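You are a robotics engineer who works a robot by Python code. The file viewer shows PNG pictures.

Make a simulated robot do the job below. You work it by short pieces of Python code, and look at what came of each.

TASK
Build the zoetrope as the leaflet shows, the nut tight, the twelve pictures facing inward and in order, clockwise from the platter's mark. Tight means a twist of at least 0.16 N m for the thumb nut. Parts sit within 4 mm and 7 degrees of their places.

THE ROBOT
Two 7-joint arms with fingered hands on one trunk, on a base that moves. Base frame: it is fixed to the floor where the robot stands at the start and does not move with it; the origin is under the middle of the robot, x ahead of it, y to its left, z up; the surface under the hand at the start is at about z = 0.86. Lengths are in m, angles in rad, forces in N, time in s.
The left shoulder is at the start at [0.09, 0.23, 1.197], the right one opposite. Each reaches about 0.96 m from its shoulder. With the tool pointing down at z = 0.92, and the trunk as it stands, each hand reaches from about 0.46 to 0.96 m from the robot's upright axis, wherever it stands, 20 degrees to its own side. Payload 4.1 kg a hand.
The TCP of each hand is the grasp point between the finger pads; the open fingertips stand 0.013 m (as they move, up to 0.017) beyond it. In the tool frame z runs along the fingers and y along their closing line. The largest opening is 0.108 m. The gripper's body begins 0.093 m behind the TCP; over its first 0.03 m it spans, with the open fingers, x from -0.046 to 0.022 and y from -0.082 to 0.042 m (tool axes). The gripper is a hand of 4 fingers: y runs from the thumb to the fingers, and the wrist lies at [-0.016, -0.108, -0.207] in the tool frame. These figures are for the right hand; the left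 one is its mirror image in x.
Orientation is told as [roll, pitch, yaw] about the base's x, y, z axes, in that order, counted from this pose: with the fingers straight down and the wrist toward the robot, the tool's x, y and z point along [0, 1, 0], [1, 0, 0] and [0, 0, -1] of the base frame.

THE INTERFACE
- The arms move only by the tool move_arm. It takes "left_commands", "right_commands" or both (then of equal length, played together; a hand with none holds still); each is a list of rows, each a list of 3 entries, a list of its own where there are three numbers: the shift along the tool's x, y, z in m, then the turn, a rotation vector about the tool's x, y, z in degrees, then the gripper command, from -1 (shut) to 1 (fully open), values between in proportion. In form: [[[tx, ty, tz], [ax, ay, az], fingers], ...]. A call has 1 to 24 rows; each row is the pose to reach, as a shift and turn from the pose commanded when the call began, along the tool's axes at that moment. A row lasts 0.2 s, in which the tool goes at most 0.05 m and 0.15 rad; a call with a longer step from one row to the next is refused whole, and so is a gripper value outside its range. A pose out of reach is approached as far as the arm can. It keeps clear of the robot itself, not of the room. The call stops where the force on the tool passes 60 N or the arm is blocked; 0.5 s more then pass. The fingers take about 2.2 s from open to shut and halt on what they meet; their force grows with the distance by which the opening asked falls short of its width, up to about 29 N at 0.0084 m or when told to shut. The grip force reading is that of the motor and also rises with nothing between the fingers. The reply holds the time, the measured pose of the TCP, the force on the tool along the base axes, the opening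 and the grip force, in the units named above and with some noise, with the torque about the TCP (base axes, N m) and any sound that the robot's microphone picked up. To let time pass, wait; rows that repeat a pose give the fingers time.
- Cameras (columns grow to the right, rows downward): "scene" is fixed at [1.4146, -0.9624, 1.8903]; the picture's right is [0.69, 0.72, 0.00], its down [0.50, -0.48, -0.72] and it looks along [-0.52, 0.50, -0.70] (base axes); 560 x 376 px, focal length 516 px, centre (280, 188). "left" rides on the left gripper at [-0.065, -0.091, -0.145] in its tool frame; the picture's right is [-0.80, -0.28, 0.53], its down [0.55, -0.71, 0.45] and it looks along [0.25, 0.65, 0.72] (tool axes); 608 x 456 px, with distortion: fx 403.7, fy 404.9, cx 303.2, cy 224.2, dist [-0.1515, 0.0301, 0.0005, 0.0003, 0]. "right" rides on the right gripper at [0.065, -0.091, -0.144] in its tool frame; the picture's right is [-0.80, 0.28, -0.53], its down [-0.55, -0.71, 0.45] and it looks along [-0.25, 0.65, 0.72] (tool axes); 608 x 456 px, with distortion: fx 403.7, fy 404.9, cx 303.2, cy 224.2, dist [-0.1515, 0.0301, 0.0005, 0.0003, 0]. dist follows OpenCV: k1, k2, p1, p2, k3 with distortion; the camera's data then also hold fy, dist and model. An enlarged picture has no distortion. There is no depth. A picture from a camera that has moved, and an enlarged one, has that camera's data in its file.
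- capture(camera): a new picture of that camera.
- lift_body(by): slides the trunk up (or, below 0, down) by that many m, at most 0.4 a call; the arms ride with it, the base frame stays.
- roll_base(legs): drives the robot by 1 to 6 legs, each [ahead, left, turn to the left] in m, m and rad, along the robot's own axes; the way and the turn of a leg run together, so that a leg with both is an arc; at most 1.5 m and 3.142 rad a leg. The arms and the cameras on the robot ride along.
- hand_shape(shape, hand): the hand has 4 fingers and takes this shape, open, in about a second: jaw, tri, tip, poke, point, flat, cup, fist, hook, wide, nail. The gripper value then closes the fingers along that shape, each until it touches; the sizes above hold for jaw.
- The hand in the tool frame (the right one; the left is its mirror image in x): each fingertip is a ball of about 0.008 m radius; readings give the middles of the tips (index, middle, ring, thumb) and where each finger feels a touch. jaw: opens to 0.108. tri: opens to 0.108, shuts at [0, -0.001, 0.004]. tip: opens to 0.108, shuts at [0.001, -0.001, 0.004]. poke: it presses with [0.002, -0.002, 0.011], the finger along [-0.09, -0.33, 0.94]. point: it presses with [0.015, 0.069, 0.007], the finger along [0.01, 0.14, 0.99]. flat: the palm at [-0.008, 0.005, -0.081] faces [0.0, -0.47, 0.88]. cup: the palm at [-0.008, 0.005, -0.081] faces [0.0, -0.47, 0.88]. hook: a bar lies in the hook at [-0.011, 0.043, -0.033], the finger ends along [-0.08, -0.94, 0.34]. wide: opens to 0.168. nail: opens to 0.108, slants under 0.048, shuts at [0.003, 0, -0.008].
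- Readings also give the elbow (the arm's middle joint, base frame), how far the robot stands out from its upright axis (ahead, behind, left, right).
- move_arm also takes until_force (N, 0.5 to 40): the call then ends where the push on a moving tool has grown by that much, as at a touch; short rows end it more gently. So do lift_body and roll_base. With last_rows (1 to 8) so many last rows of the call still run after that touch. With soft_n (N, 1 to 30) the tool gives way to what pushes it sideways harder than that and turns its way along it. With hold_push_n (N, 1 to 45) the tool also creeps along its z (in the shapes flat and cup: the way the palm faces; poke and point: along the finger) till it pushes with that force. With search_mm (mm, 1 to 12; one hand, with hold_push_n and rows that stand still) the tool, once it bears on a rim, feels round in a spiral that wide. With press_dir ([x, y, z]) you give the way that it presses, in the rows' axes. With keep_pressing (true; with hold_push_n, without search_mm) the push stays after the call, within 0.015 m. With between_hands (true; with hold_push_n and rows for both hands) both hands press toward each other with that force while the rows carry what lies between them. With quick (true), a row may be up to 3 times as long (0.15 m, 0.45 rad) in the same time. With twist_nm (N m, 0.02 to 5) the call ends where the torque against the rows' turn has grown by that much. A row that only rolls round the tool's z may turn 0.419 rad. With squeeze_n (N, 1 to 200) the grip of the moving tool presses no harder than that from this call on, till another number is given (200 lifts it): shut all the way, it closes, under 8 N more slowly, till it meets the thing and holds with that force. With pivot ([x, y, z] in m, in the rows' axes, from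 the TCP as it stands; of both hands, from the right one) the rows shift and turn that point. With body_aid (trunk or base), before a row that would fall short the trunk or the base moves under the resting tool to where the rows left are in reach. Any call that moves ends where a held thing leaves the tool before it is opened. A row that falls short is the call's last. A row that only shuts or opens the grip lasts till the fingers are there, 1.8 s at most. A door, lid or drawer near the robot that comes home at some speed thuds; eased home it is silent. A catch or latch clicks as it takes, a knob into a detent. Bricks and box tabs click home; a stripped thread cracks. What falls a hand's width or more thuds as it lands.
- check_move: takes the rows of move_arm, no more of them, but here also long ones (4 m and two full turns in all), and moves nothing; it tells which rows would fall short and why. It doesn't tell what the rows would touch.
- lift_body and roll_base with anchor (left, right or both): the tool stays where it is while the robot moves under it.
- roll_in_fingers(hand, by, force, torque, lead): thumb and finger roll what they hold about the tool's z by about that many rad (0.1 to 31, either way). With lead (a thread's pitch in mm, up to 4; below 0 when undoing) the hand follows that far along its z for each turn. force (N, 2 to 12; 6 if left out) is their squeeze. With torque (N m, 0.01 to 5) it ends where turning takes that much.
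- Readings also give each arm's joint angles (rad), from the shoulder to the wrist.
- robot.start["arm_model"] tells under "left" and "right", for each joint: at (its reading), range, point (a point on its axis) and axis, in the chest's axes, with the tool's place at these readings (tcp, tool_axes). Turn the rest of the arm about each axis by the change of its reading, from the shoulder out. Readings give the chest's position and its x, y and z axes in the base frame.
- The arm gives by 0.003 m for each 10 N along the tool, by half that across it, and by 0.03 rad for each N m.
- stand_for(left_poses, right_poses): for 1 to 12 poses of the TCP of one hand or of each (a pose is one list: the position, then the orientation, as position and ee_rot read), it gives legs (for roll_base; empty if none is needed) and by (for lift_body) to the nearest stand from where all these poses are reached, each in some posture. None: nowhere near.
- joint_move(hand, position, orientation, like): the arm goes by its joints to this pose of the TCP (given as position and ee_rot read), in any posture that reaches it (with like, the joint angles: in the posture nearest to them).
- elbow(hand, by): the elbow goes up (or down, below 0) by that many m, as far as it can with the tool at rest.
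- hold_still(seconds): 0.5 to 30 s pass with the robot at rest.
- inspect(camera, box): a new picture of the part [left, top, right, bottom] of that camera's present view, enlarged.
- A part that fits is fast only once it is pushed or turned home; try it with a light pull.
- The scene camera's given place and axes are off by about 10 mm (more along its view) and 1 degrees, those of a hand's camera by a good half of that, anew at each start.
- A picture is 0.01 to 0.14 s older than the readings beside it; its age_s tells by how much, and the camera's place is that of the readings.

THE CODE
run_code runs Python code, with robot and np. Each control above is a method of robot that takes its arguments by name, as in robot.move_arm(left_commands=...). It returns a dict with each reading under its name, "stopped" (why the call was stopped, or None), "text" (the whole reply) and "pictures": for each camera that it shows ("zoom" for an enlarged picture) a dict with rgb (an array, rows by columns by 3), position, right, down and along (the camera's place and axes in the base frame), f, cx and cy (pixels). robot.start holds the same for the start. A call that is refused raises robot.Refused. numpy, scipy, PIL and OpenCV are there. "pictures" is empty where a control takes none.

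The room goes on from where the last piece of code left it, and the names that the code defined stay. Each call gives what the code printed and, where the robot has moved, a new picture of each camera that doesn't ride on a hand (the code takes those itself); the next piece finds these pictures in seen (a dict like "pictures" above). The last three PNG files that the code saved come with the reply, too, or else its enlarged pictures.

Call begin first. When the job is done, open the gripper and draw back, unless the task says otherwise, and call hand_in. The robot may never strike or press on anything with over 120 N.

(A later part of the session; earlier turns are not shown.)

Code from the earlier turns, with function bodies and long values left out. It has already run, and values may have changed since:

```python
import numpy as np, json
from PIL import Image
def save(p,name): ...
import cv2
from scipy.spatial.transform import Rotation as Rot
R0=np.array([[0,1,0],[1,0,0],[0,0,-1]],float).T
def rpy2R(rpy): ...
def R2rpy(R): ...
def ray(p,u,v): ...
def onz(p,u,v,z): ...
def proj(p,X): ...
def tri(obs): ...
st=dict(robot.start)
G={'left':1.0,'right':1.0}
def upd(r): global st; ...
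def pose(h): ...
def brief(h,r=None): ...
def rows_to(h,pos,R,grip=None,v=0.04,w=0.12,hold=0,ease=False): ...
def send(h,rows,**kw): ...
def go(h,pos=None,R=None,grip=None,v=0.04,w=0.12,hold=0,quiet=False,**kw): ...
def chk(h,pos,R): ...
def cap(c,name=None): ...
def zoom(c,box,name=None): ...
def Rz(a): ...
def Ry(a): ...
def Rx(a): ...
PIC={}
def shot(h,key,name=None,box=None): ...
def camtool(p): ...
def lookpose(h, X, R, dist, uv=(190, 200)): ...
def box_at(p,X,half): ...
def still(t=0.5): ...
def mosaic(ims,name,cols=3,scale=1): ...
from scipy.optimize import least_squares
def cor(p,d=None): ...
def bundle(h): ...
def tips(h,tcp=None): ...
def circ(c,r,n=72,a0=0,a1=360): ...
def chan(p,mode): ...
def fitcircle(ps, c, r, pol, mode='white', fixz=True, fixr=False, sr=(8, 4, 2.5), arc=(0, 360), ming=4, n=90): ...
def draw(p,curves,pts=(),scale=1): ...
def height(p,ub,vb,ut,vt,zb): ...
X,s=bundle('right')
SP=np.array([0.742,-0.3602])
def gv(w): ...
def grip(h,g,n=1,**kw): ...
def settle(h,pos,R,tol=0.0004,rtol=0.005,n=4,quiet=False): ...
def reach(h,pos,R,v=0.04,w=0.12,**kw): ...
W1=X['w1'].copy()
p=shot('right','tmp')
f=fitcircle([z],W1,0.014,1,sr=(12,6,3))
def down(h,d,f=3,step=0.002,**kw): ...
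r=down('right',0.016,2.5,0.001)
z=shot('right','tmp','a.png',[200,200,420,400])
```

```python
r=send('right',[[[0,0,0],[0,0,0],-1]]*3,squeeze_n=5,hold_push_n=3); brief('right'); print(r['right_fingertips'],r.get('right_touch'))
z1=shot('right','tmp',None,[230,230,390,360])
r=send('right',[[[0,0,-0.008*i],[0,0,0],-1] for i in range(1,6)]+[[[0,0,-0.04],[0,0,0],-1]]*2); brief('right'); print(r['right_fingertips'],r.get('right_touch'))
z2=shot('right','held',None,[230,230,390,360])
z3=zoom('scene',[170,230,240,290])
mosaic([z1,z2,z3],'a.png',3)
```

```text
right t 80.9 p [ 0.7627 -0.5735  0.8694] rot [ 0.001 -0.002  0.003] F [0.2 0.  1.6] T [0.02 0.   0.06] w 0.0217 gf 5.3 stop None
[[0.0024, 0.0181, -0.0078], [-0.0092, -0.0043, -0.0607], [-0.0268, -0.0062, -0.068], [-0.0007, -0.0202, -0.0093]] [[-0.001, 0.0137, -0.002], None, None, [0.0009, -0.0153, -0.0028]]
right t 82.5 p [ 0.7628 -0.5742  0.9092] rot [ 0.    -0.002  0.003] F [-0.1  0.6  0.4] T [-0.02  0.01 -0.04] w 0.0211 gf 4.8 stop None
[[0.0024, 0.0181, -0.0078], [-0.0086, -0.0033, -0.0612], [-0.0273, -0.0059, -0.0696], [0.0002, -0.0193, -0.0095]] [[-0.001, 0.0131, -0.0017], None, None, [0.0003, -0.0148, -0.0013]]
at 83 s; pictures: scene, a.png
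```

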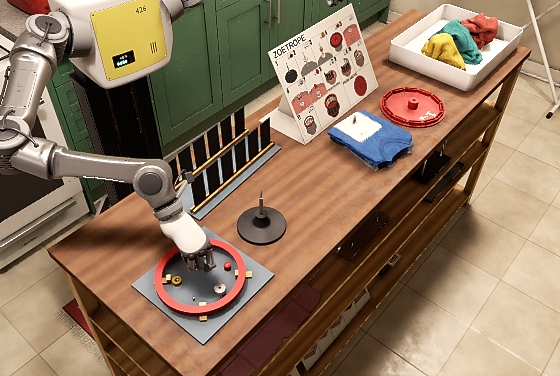

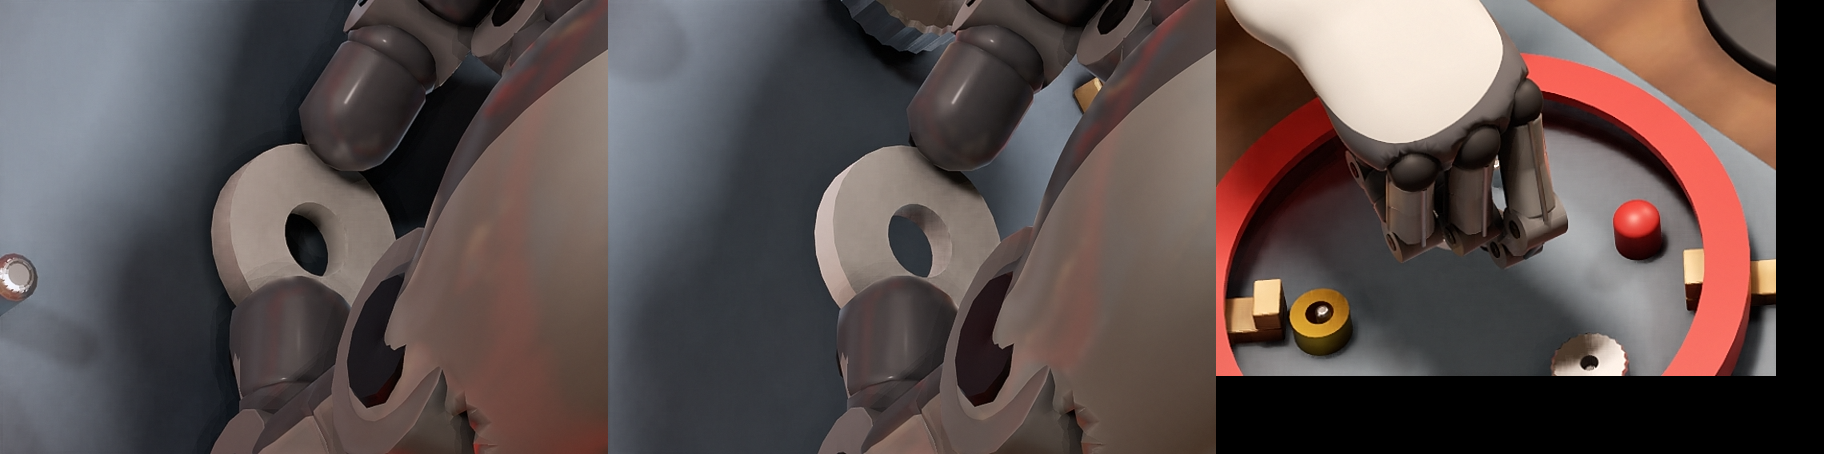

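```python
def intool(p,Xw):
    P,R=p['tcp']; return R.T@(np.array(Xw)-P)
z=PIC['held']; P,R=z['tcp']
c=onz(cor(z),920-608,240,P[2]+0.0048)
f=fitcircle([z],c,0.0052,0,'gray',ming=1.5,sr=(6,3,2)); print(f,intool(z,f[0][:3]))
f2=fitcircle([z],c,0.014,0,'gray',ming=1.5,sr=(6,3,2)); print(f2,intool(z,f2[0][:3]))
im1=draw(z,[circ(f[0][:3],f[0][3]),circ(f2[0][:3],f2[0][3]),circ(f2[0][:3]-[0,0,0.005],f2[0][3])])
OFF=intool(z,f[0][:3])
go('right',[P[0],P[1],1.03],R0,v=0.03)
tgt=np.array([*SP,1.025])-R0@OFF
go('right',tgt,R0,v=0.03,hold=3); still(1); brief('right'); print(tgt)
z=shot('right','tmp',None,[190,230,390,380])
im2=draw(z,[circ([*SP,0.9952],0.002),circ([*SP,0.9662],0.005),circ([*SP,0.9091],0.016),circ(z['tcp'][0]+z['tcp'][1]@OFF,0.0052)])
mosaic([im1,im2],'a.png',2)
```

```text
(array([ 0.7625, -0.5745,  0.914 ,  0.0052]), (89, 0.038)) [-0.0003 -0.0003 -0.0048]
(array([ 0.7623, -0.5746,  0.914 ,  0.0141]), (46, 0.046)) [-0.0004 -0.0005 -0.0048]
right t 84.0 p [ 0.7612 -0.5736  1.0296] rot [ 0.    -0.002  0.003] F [ 0.  -0.2  0. ] T [ 0.01 -0.03  0.03] w 0.0209 gf 2.8 stop None
right t 86.6 p [ 0.7458 -0.359   1.0168] rot [ 0.001 -0.002 -0.005] F [0.5 0.  0.2] T [ 0.    0.   -0.01] w 0.0197 gf 3.1 stop None
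right t 87.6 p [ 0.7456 -0.3595  1.0169] rot [ 0.001 -0.004 -0.005] F [ 0.2 -0.3  0.7] T [ 0.   -0.03  0.02] w 0.0197 gf 3.4 stop None
[ 0.7423 -0.3599  1.0202]
at 88 s; pictures: scene, a.png
```

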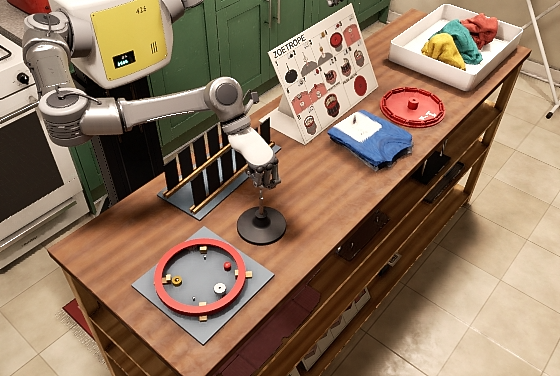

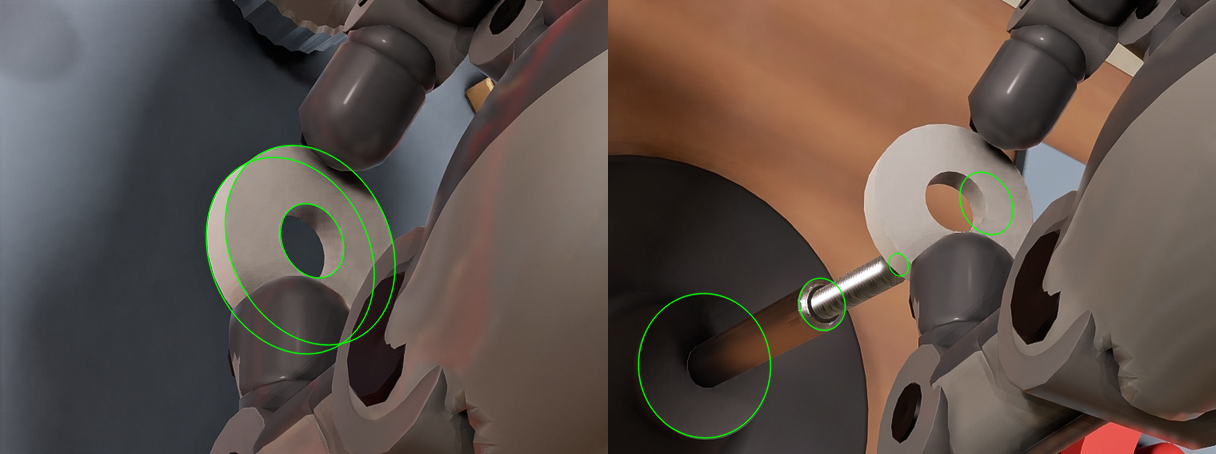

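```python
def circ3(c,nrm,r,n=72):
    nrm=np.array(nrm,float)/np.linalg.norm(nrm); a=np.cross(nrm,[0,1,0]); a/=np.linalg.norm(a); b=np.cross(nrm,a)
    t=np.linspace(0,2*np.pi,n,endpoint=False); return np.array(c)+r*(np.cos(t)[:,None]*a+np.sin(t)[:,None]*b)
def fitpts3(p,sets,c0,prior=1e-3):
    q=cor(p); D=[(r,dz,np.array([ray(q,*u)[1] for u in pts])) for r,dz,pts in sets]; o=q['position']
    def res(x):
        n=np.array([x[3],x[4],1]); n/=np.linalg.norm(n); out=[]
        for r,dz,d in D:
            c=x[:3]+n*dz; Pz=o+d*(((c-o)@n)/(d@n))[:,None]; out+=list((np.linalg.norm(Pz-c,axis=1)-r)*1000)
        return np.array(out+[x[3]*prior,x[4]*prior])
    s=least_squares(res,[*c0,0,0],x_scale=[.001]*3+[.05]*2); n=np.array([s.x[3],s.x[4],1]); return s.x[:3],n/np.linalg.norm(n),np.sqrt(np.mean(s.fun**2))
z=shot('right','held',None,[255,250,355,345])
Image.fromarray(cv2.resize(z['rgb'],None,fx=2,fy=2,interpolation=cv2.INTER_CUBIC)).save('a.png')
print(st['right_fingertips'],st.get('right_touch'))
```

```text
[[0.0025, 0.0152, -0.0079], [-0.0087, -0.0032, -0.0576], [-0.028, -0.0076, -0.0663], [0.0002, -0.0193, -0.0095]] [[-0.0002, 0.0121, 0.0001], None, None, [0.0005, -0.014, -0.0006]]
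at 88 s; pictures: a.png
```

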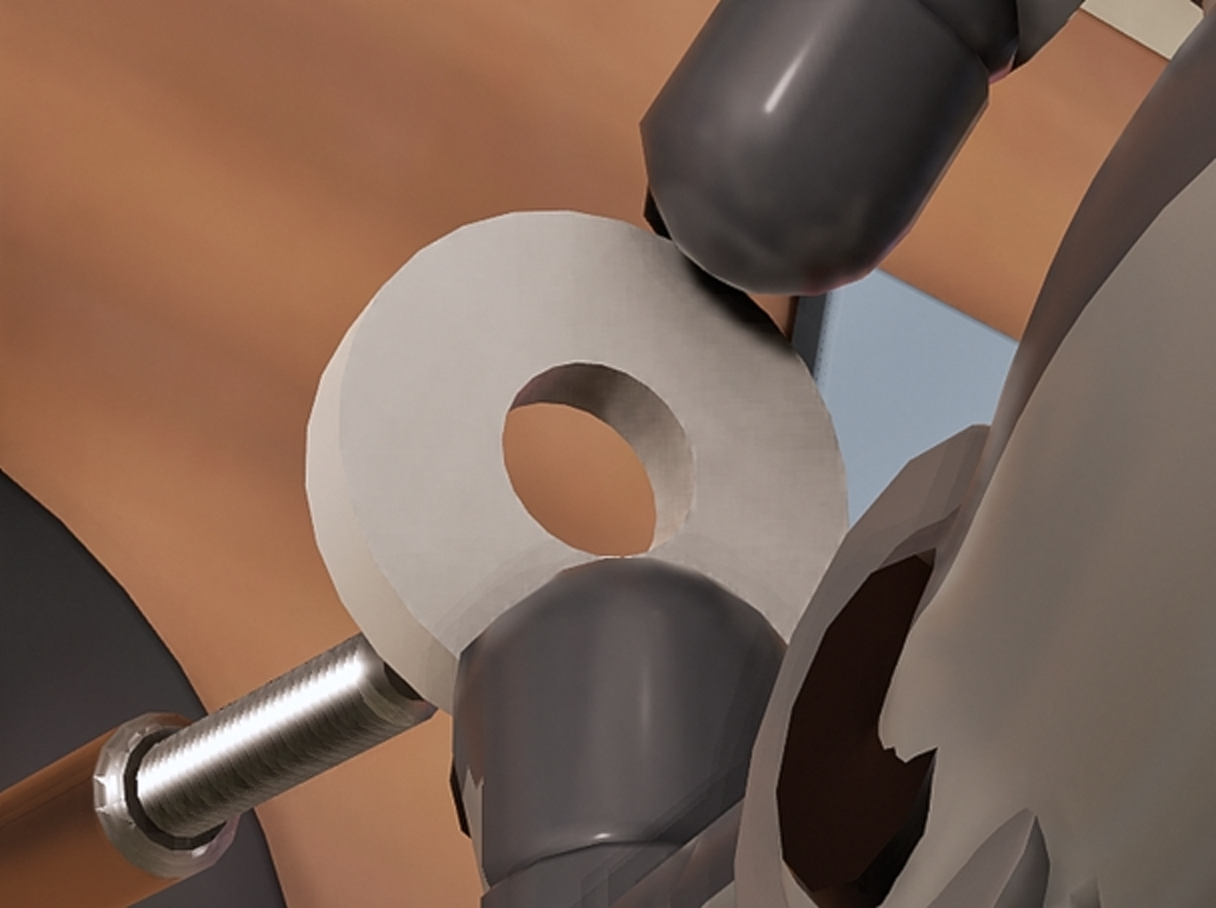

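```python
outer=np.array([(545,210),(470,222),(400,266),(358,320),(338,400),(345,480),(378,562),(430,630),(640,228),(800,358),(830,420),(848,510)])/2
hole=np.array([(585,361),(530,380),(503,440),(520,500),(570,546),(620,556),(675,528),(696,470),(680,420),(635,374)])/2
holeb=np.array([(540,402),(590,413),(630,450),(655,505)])/2
P,R=z['tcp']
c,n,e=fitpts3(z,[(0.014,0,outer),(0.0052,0,hole),(0.0052,-0.005,holeb)],P+[0,0,0.004]); print(intool(z,c),n,e)
c,n,e=fitpts3(z,[(0.014,0,outer),(0.0052,0,hole)],P+[0,0,0.004]); print(intool(z,c),n,e)
```

```text
[ 0.0036 -0.0013 -0.0018] [0.018  0.1907 0.9815] 0.09607053301631778
[ 0.0038 -0.0015 -0.0021] [0.0245 0.1902 0.9814] 0.09627018045413523
at 88 s; pictures: none, as the robot has not moved
```

```python
go('right',[0.7433,-0.3637,1.008],R0,v=0.01,hold=1)
z1=shot('right','tmp',None,[255,250,355,345])
r=down('right',0.034,2.0,0.003); print(r['right_fingertips'],r.get('right_touch'))
z2=shot('right','tmp',None,[235,250,355,365])
mosaic([z1,z2],'a.png',2)
```

```text
right t 88.4 p [ 0.7444 -0.3634  1.0107] rot [-0.001  0.007  0.005] F [ 0.5 -0.1 -0.7] T [ 0.01 -0.03 -0.01] w 0.0197 gf 3.1 stop None
right t 91.2 p [ 0.7428 -0.3659  0.9771] rot [-0.001  0.007  0.005] F [-0.6 -0.3  0.3] T [0.01 0.   0.03] w 0.0197 gf 3.2 stop None
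[[0.0025, 0.0152, -0.0079], [-0.0087, -0.0032, -0.0576], [-0.028, -0.0076, -0.0663], [0.0002, -0.0193, -0.0095]] [[0.0005, 0.0127, -0.0001], None, None, [-0.0008, -0.0127, -0.0007]]
at 91 s; pictures: scene, a.png
```

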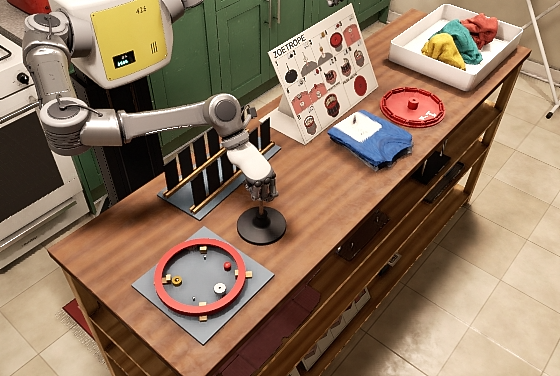

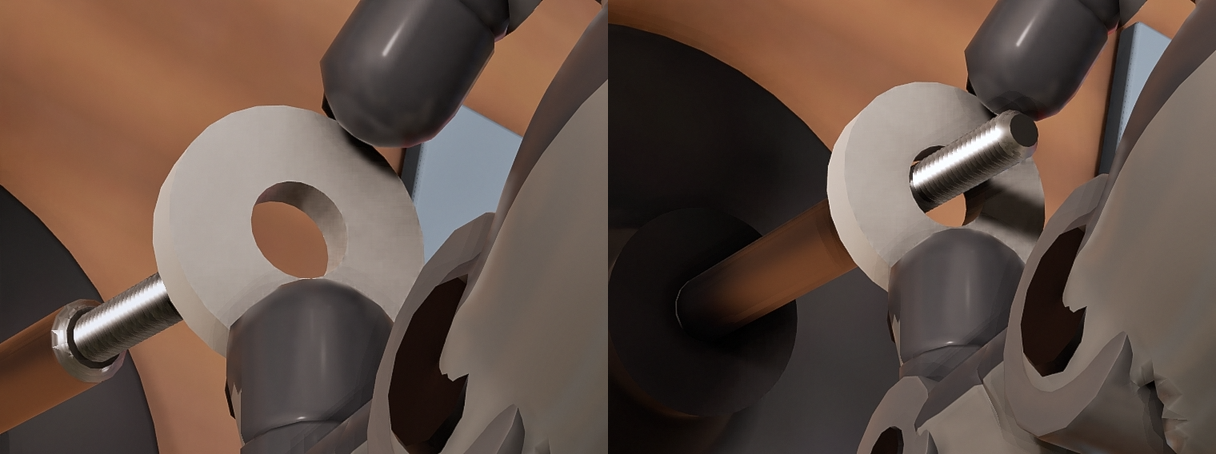

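```python
go('right',[0.7433,-0.3632,0.975],R0,hold=4)
r=down('right',0.012,1.5,0.001)
z1=shot('right','tmp',None,[235,250,355,365])
r=grip('right',gv(0.04),4); brief('right'); print(r['text'].split('\n')[-1])
z2=shot('right','tmp',None,[150,230,370,400])
mosaic([z1,z2],'a.png',2)
```

```text
right t 92.3 p [ 0.7451 -0.3632  0.9738] rot [ 0.004  0.    -0.005] F [ 0.2 -0.1  0.1] T [-0.02 -0.01 -0.02] w 0.0197 gf 3.3 stop None
right t 94.4 p [ 0.7422 -0.3622  0.9696] rot [ 0.004  0.    -0.005] F [0.9 0.  1. ] T [0.   0.   0.03] w 0.0196 gf 2.9 stop stopped in row 8 (right hand): the force on the tool changed by as much as was asked; the commanded pose now lies on the row's line, as far along as the tool got
right t 96.4 p [ 0.743  -0.361   0.9689] rot [ 0.004  0.    -0.005] F [-0.7 -1.  -0.1] T [ 0.03  0.02 -0.04] w 0.0397 gf 0.2 stop None
chest axes: [[0.9999, -0.0028, 0.0157], [0.0028, 1.0, -0.0011], [-0.0156, 0.0011, 0.9999]]
at 96 s; pictures: scene, a.png
```

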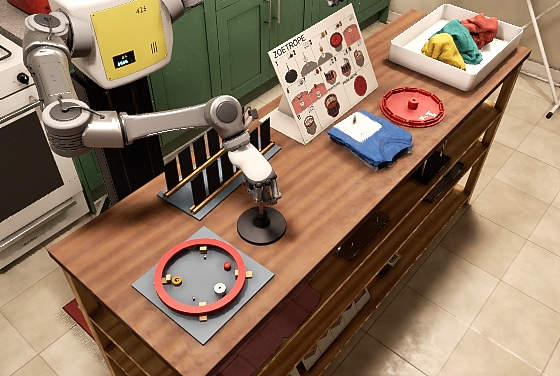

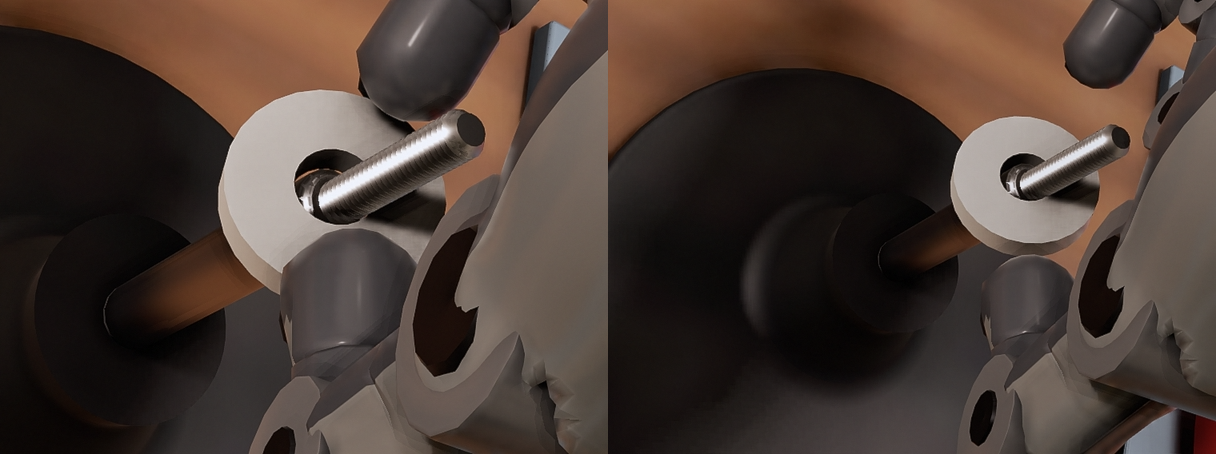

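```python
z=shot('right','held',None,[270,260,360,335])
Image.fromarray(cv2.resize(z['rgb'],None,fx=2,fy=2,interpolation=cv2.INTER_CUBIC)).save('a.png')
```

```text
at 96 s; pictures: a.png
```

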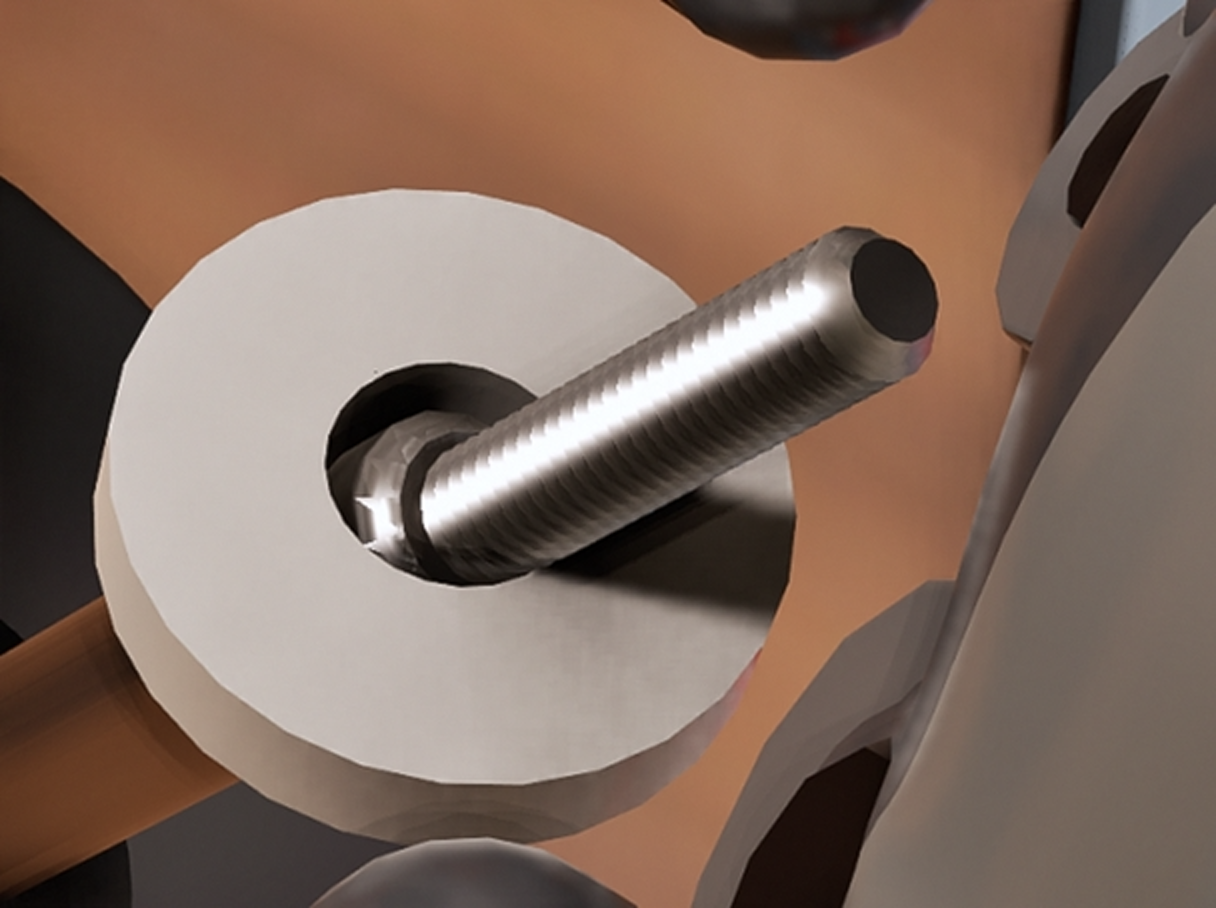

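```python
outer=np.array([(395,189),(525,206),(650,266),(790,468),(790,590),(715,704),(600,765),(450,783),(310,745),(190,660),(125,540),(110,430),(150,315),(250,225)])/2
hole=np.array([(440,362),(380,375),(335,420),(327,480),(360,540),(420,578),(480,586),(520,385)])/2
c,n,e=fitpts3(z,[(0.014,0,outer),(0.0052,0,hole)],[*SP,0.97]); print(c,n,e)
print(onz(cor(z),894/2,290/2,0.9952))
```

```text
[ 0.7414 -0.3574  0.9697] [0.0846 0.4255 0.901 ] 0.0791486190152807
[ 0.7418 -0.3601  0.9952]
at 96 s; pictures: none, as the robot has not moved
```

```python
def calm(h,pos,R,tol=0.0006,rtol=0.008,n=3,v=0.04,w=0.12,quiet=False):
    pos=np.array(pos,float)
    for i in range(n+1):
        r=go(h,pos,R,v=v,w=w,hold=2,quiet=True)
        if r['stopped']: return r
        still(0.5)
        p0,Rc=pose(h)
        if np.linalg.norm(p0-pos)<tol and Rot.from_matrix(Rc.T@R).magnitude()<rtol: break
    if not quiet: brief(h); print('  err mm',(p0-pos).round(4)*1000,'iters',i)
    return r
go('right',[0.743,-0.361,1.015],R0,v=0.015,hold=3)
calm('right',[0.7155,-0.373,1.005],R0)
calm('right',[0.7155,-0.373,0.983],R0,v=0.008)
print(st['right_fingertips'])
z1=shot('right','tmp',None,[230,200,380,330])
r=down('right',0.014,1.5,0.001); print(r.get('right_touch'))
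z2=shot('right','tmp',None,[150,180,380,370])
mosaic([z1,z2],'a.png',2)
```

```text
right t 97.9 p [ 0.7444 -0.362   1.0148] rot [-0.005 -0.005  0.   ] F [ 0.  -1.   0.8] T [-0.01  0.01  0.  ] w 0.0397 gf 0.0 stop None
right t 100.6 p [ 0.7156 -0.3734  1.0048] rot [-0.001 -0.001  0.   ] F [0.4 0.6 0.2] T [-0.02  0.02 -0.02] w 0.0399 gf 0.1 stop None
  err mm [ 0.1 -0.4 -0.2] iters 1
right t 105.8 p [ 0.7155 -0.3721  0.9831] rot [ 0.002  0.    -0.001] F [ 0.8 -1.7  0.5] T [-0.02  0.03  0.03] w 0.0399 gf 0.1 stop None
  err mm [0.  0.9 0.1] iters 3
[[0.0017, 0.0276, -0.0081], [-0.0093, -0.0042, -0.0505], [-0.0268, -0.0081, -0.0596], [-0.0016, -0.0277, -0.0098]]
right t 108.9 p [ 0.7162 -0.3704  0.9694] rot [ 0.002  0.    -0.001] F [0.1 0.1 0.6] T [-0.03  0.01 -0.02] w 0.0399 gf 0.1 stop None
None
at 109 s; pictures: scene, a.png
```

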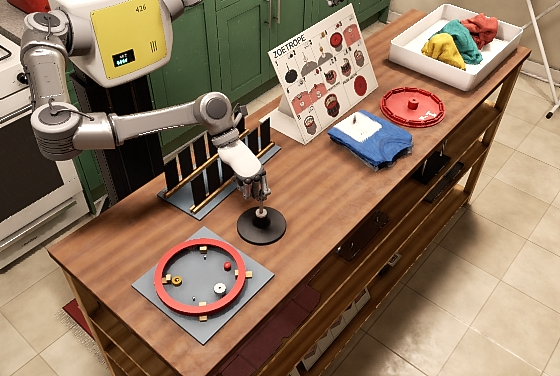

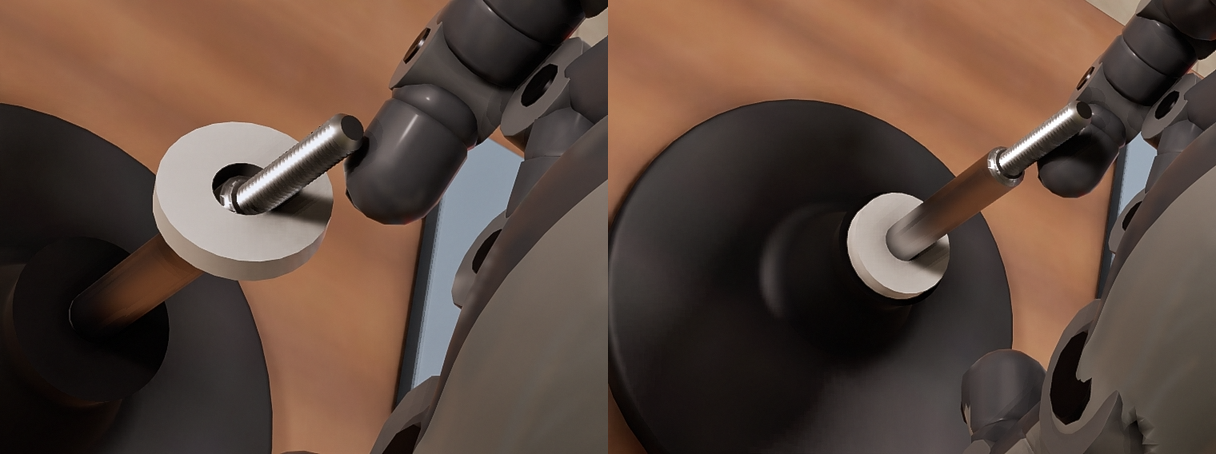

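```python
go('right',[0.716,-0.376,1.03],R0,v=0.02,hold=1)
SPC=np.array([0.7426,-0.6275,0.883])
Rs=Rz(-33)@R0
go('right',[SPC[0],SPC[1],1.0],Rs,hold=2)
for sh in ('tip','tri'):
    r=upd(robot.hand_shape(shape=sh,hand='right')); G['right']=1
    for w in (0.04,0.022,0.004):
        r=grip('right',gv(w),2,squeeze_n=200); print(sh,w,r['right_gripper_width'],r['right_fingertips'],r['right_gripper_force'])
r=grip('right',gv(0.034),2)
p=shot('right','tmp','a.png')
```

```text
right t 110.1 p [ 0.7128 -0.3777  1.0271] rot [-0.006  0.003  0.007] F [-0.4 -0.2  0.4] T [0.01 0.01 0.01] w 0.0399 gf 0.2 stop None
right t 112.1 p [ 0.7427 -0.6276  0.9978] rot [ 0.001  0.006 -0.577] F [ 0.7 -0.2 -0.1] T [ 0.01 -0.01  0.  ] w 0.0399 gf 0.1 stop None
tip 0.04 0.0384 [[0.0005, 0.0231, 0.0043], [-0.0093, -0.0042, -0.0505], [-0.0268, -0.0081, -0.0596], [-0.0019, -0.025, 0.0013]] 0.1
tip 0.022 0.0219 [[-0.0005, 0.0177, 0.0049], [-0.0093, -0.0042, -0.0505], [-0.0275, -0.0079, -0.059], [-0.0008, -0.0194, 0.0034]] 0.0
tip 0.004 0.0072 [[0.0016, 0.0076, 0.0032], [-0.0093, -0.0042, -0.0505], [-0.0272, -0.0086, -0.06], [0.0009, -0.0075, 0.002]] 0.0
tri 0.04 0.0395 [[0.0098, 0.0273, 0.0038], [-0.0093, 0.0265, 0.0049], [-0.0272, -0.0086, -0.06], [-0.002, -0.0285, 0.0033]] 0.1
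tri 0.022 0.0222 [[0.0086, 0.0181, 0.0039], [-0.009, 0.0179, 0.0037], [-0.0269, -0.0073, -0.0602], [-0.0008, -0.0178, 0.0031]] 0.1
tri 0.004 0.0041 [[0.0091, 0.0104, 0.004], [-0.0096, 0.0084, 0.0036], [-0.0266, -0.0079, -0.0598], [0.0012, -0.0069, 0.0026]] 0.1
at 126 s; pictures: scene, a.png
```

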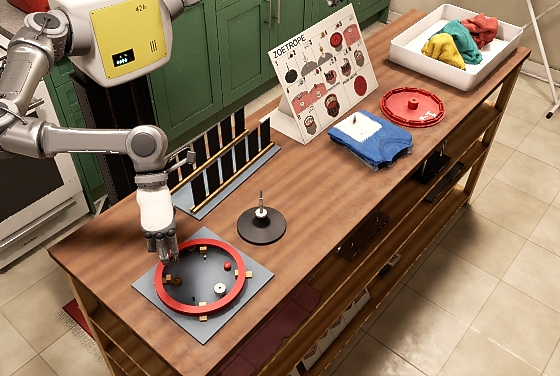

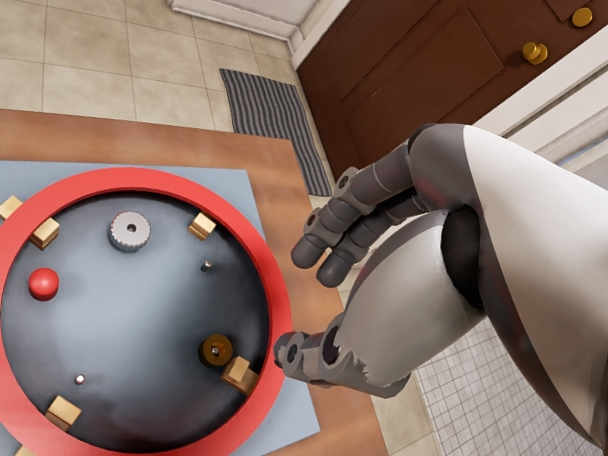

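```python
Rs=Rz(-22)@R0
calm('right',[SPC[0],SPC[1],0.915],Rs,n=1)
p=shot('right','tmp'); z=shot('right','spnear',None,box_at(cor(p),SPC+[0,0,0.01],80))
f=fitcircle([z],SPC,0.0052,-1,'yellow',sr=(10,6,3),ming=1.5); print(f)
f=fitcircle([z],SPC,0.011,1,'yellow',sr=(10,6,3),ming=1.5); print(f)
Image.fromarray(draw(z,[circ(f[0][:3],f[0][3])],tips('right'))).save('a.png')
```

```text
right t 128.5 p [ 0.742  -0.6279  0.9137] rot [ 0.001 -0.002 -0.386] F [ 0.   0.2 -0.6] T [ 0.01 -0.02  0.01] w 0.0354 gf 0.0 stop None
  err mm [-0.6 -0.4 -1.3] iters 1
(array([ 0.7423, -0.6257,  0.883 ,  0.0044]), (67, 0.119))
(array([ 0.7429, -0.6262,  0.883 ,  0.0108]), (85, 0.038))
at 129 s; pictures: scene, a.png
```

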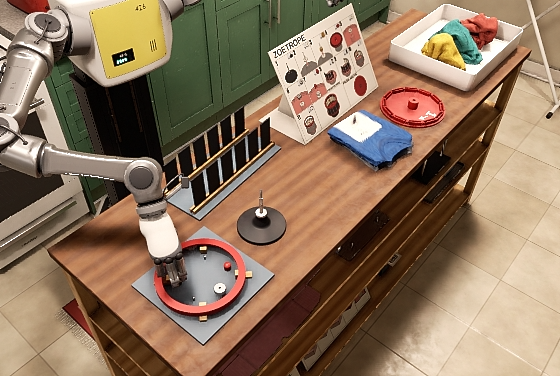

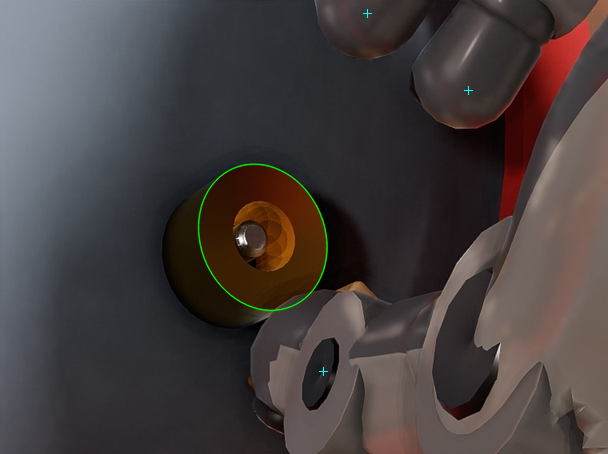

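```python
calm('right',[0.7428,-0.6265,0.900],Rs,n=1)
r=down('right',0.0175,2.5,0.002); print(r.get('right_touch'))
if not r['stopped']:
    r=send('right',[[[0,0,0],[0,0,0],-1]]*3,squeeze_n=10); brief('right'); print(r['right_fingertips'],r.get('right_touch'))
    z1=shot('right','tmp',None,[230,230,390,360])
    r=send('right',[[[0,0,-0.008*i],[0,0,0],-1] for i in range(1,6)]+[[[0,0,-0.04],[0,0,0],-1]]*2); brief('right'); print(r['right_fingertips'],r.get('right_touch'))
    z2=shot('right','held',None,[230,230,390,360])
    mosaic([z1,z2],'a.png',2)
```

```text
right t 131.0 p [ 0.7432 -0.6268  0.9009] rot [ 0.    -0.002 -0.386] F [0.3 0.  0.9] T [ 0.02  0.   -0.02] w 0.0354 gf 0.0 stop None
  err mm [ 0.4 -0.3  0.9] iters 1
right t 133.3 p [ 0.7424 -0.6284  0.8822] rot [ 0.    -0.002 -0.386] F [-0.1  0.2 -0.9] T [0.03 0.02 0.03] w 0.0354 gf 0.1 stop None
None
right t 135.2 p [ 0.7423 -0.6284  0.8821] rot [ 0.    -0.002 -0.386] F [-0.5  0.2  1. ] T [ 0.   -0.02 -0.04] w 0.0165 gf 5.4 stop None
[[0.0086, 0.0132, 0.0049], [-0.0089, 0.0132, 0.0034], [-0.028, -0.0074, -0.0619], [-0.0008, -0.0175, 0.0032]] [[0.0066, 0.0091, 0.004], [-0.0056, 0.0082, 0.003], None, [0.0002, -0.0113, 0.0034]]
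right t 137.1 p [ 0.741  -0.6266  0.9221] rot [-0.007  0.002 -0.387] F [ 0.4  0.  -0.4] T [-0.01  0.03  0.02] w 0.0127 gf 7.2 stop None
[[0.0087, 0.0126, 0.0055], [-0.0099, 0.0115, 0.0038], [-0.0271, -0.0052, -0.0712], [-0.0005, -0.017, 0.0031]] [[0.0048, 0.0078, 0.0045], [-0.0066, 0.0073, 0.0044], None, [0.0003, -0.011, 0.0025]]
at 137 s; pictures: scene, a.png
```

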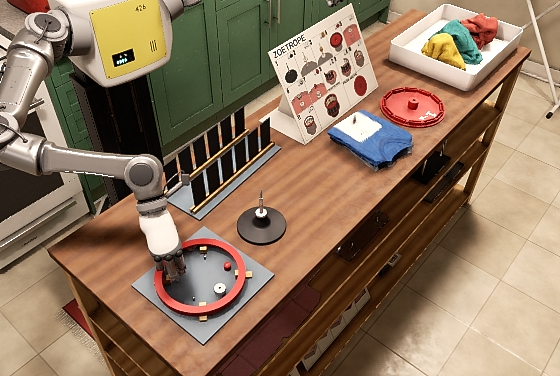

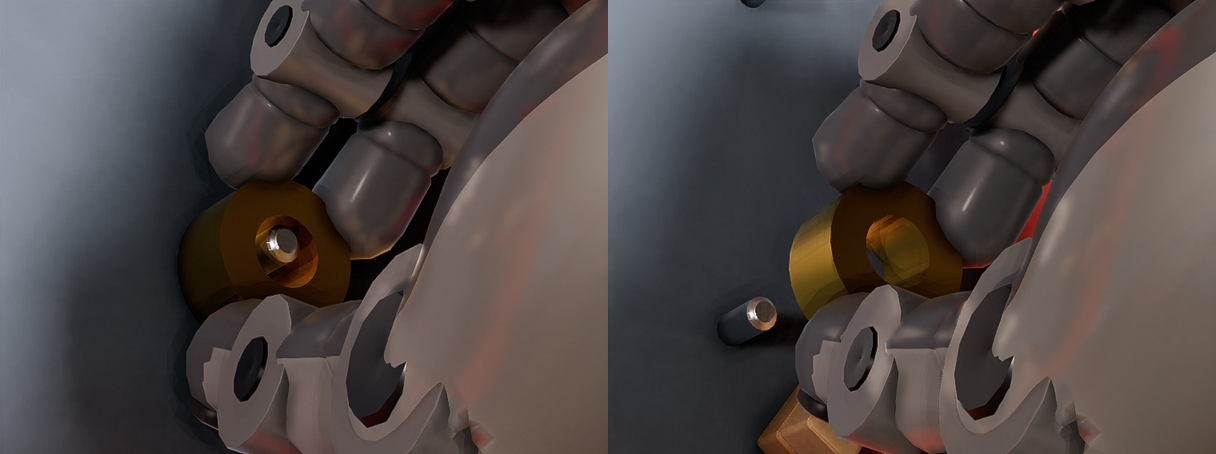

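```python
P,R=pose('right')
go('right',[P[0],P[1],1.035],Rs,v=0.03,quiet=True)
calm('right',[*SP,1.03],Rs,n=1,v=0.03)
z=shot('right','held',None,[215,245,355,365])
P,R=z['tcp']
im=draw(z,[circ([*SP,0.9952],0.002),circ([*SP,0.9662],0.005),circ([*SP,0.914],0.014),circ(P+R@[0,0,-0.001],0.0052),circ(P+R@[0,0,-0.001],0.011),circ(P+R@[0,0,0.013],0.011)],scale=2)
Image.fromarray(im).save('a.png'); print(st['right_fingertips'],st.get('right_touch'))
```

```text
right t 143.2 p [ 0.7438 -0.36    1.0311] rot [-0.001 -0.002 -0.384] F [-0.4  0.5 -0.8] T [0.02 0.   0.01] w 0.0135 gf 6.7 stop None
  err mm [1.8 0.2 1.1] iters 1
[[0.0099, 0.0127, 0.004], [-0.0099, 0.0115, 0.0038], [-0.0271, -0.0052, -0.0712], [0.0002, -0.0174, 0.0029]] [[0.005, 0.0077, 0.004], [-0.0064, 0.0069, 0.0035], None, [-0.0003, -0.0114, 0.0024]]
at 143 s; pictures: scene, a.png
```

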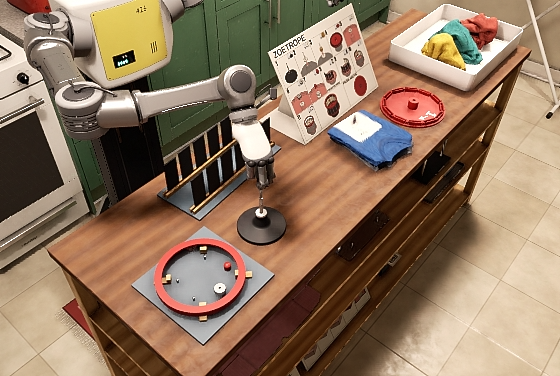

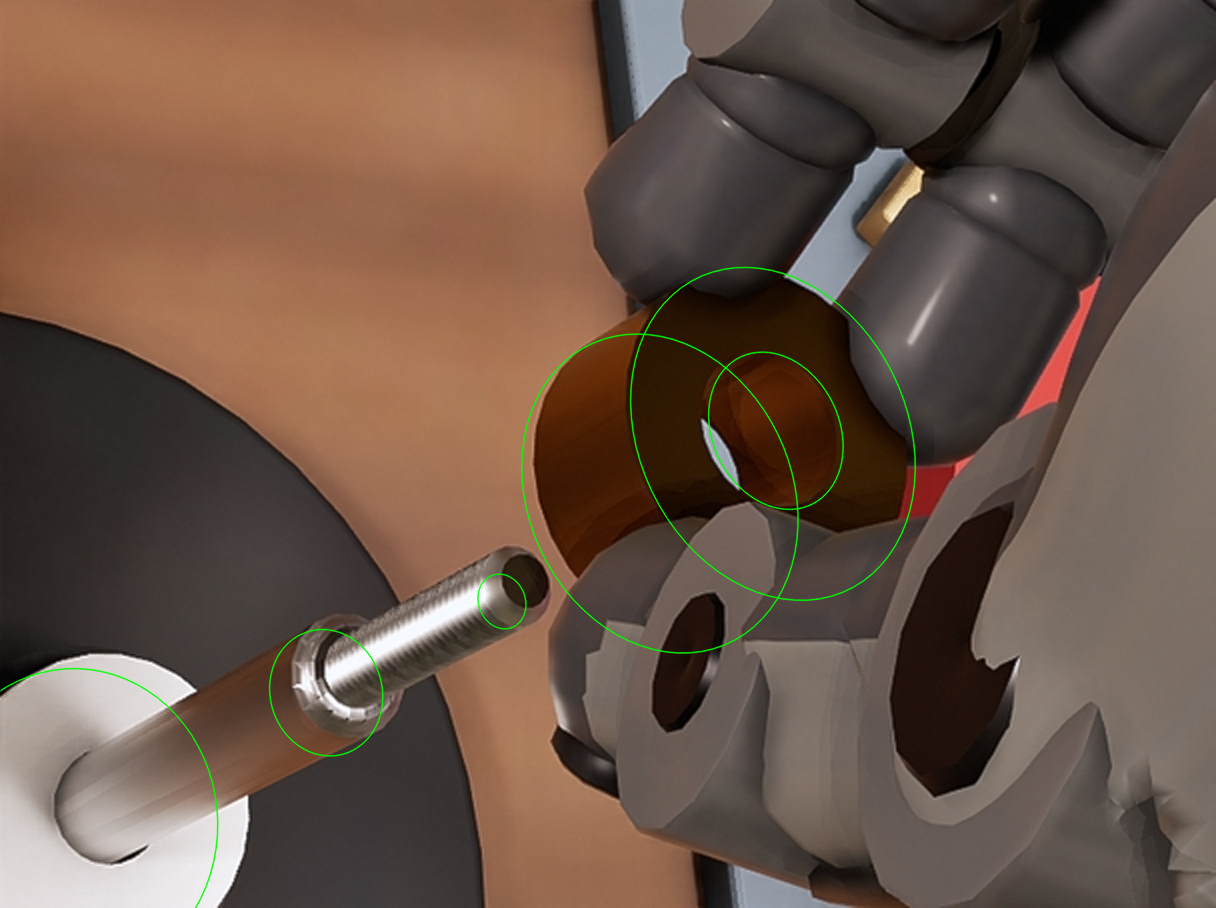

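```python
q=cor(z); print(onz(q,524/2,578/2,0.9952),onz(q,347/2,675/2,0.9662))
T=onz(q,524/2,578/2,0.9952)
calm('right',[T[0],T[1],1.012],Rs,n=1,v=0.01)
def spview(name='a.png',box=[215,245,355,365],extra=[],sp=None):
    z=shot('right','held',None,box); P,R=z['tcp']; sp=SP if sp is None else sp
    im=draw(z,[circ([*sp,0.9952],0.002),circ([*sp,0.9662],0.005),circ([*sp,0.914],0.014)]+extra,scale=2)
    Image.fromarray(im).save(name); return z
P,R=pose('right')
z=spview(sp=T[:2],extra=[circ(P+R@[0,0,-0.001],0.011),circ(P+R@[0,0,0.012],0.011)])
```

```text
[ 0.7439 -0.3621  0.9952] [ 0.7435 -0.362   0.9662]
right t 146.8 p [ 0.7432 -0.3605  1.0119] rot [ 0.001 -0.005 -0.384] F [ 0.4 -0.5  0. ] T [0.05 0.02 0.01] w 0.015 gf 6.9 stop None
  err mm [-0.7  1.6 -0.1] iters 1
at 147 s; pictures: scene, a.png
```

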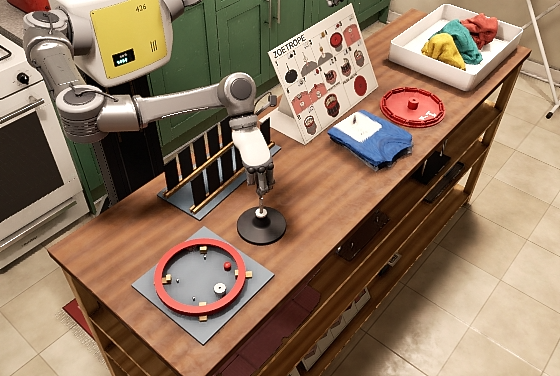

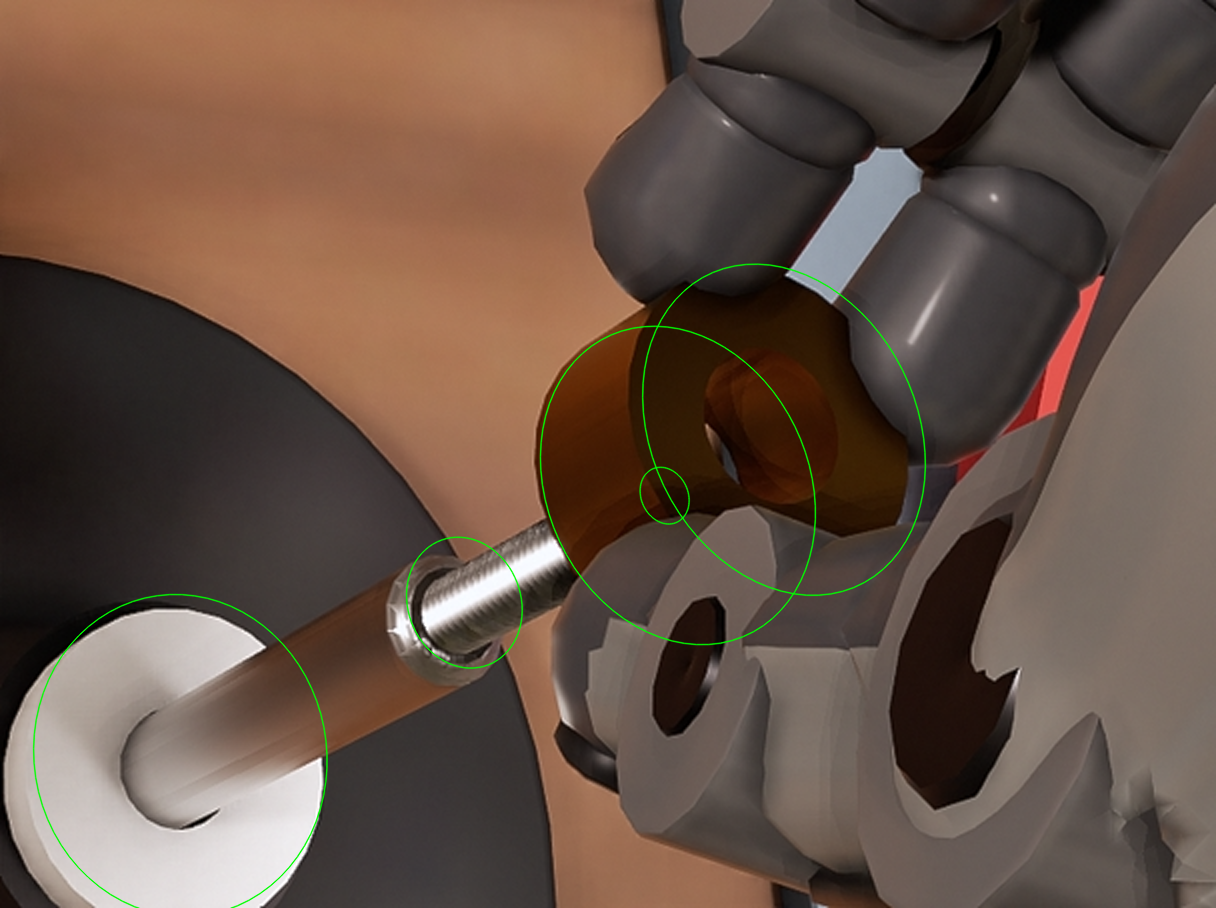

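```python
for i in range(3):
    r=still(0.5); print(r['time'],r['right_position'],r['right_ee_rot'],r['chest position'])
r=go('right',[*SP,1.018],Rs); 
for i in range(8):
    r=still(0.5); print(r['time'],r['right_position'],r['right_ee_rot'],r['chest position'])
P,R=pose('right')
z=spview(extra=[circ(P+R@[0,0,-0.001],0.011),circ(P+R@[0,0,0.012],0.011)])
```

```text
147.3 [0.7432, -0.3605, 1.0119] [0.001, -0.005, -0.384] [-0.018, -0.295, 1.1771]
147.8 [0.7432, -0.3605, 1.0119] [0.001, -0.005, -0.384] [-0.018, -0.295, 1.1771]
148.3 [0.7432, -0.3605, 1.0119] [0.001, -0.005, -0.384] [-0.018, -0.295, 1.1771]
right t 149.0 p [ 0.7418 -0.361   1.0181] rot [ 0.004 -0.002 -0.382] F [-1.   0.7  0. ] T [-0.01  0.01  0.  ] w 0.015 gf 7.2 stop None
149.5 [0.7426, -0.3625, 1.018] [0.004, 0.0, -0.382] [-0.018, -0.295, 1.1771]
150.0 [0.7426, -0.3625, 1.0179] [0.004, 0.0, -0.382] [-0.018, -0.295, 1.1771]
150.5 [0.7426, -0.3625, 1.018] [0.004, 0.0, -0.382] [-0.018, -0.295, 1.1771]
151.0 [0.7426, -0.3625, 1.0179] [0.004, 0.0, -0.382] [-0.018, -0.295, 1.1771]
151.5 [0.7426, -0.3625, 1.018] [0.004, 0.0, -0.382] [-0.018, -0.295, 1.1771]
152.1 [0.7426, -0.3625, 1.0179] [0.004, 0.0, -0.382] [-0.018, -0.295, 1.1771]
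152.6 [0.7426, -0.3625, 1.0179] [0.004, 0.0, -0.382] [-0.018, -0.295, 1.1771]
153.1 [0.7426, -0.3625, 1.018] [0.004, 0.0, -0.382] [-0.018, -0.295, 1.1771]
at 153 s; pictures: scene, a.png
```

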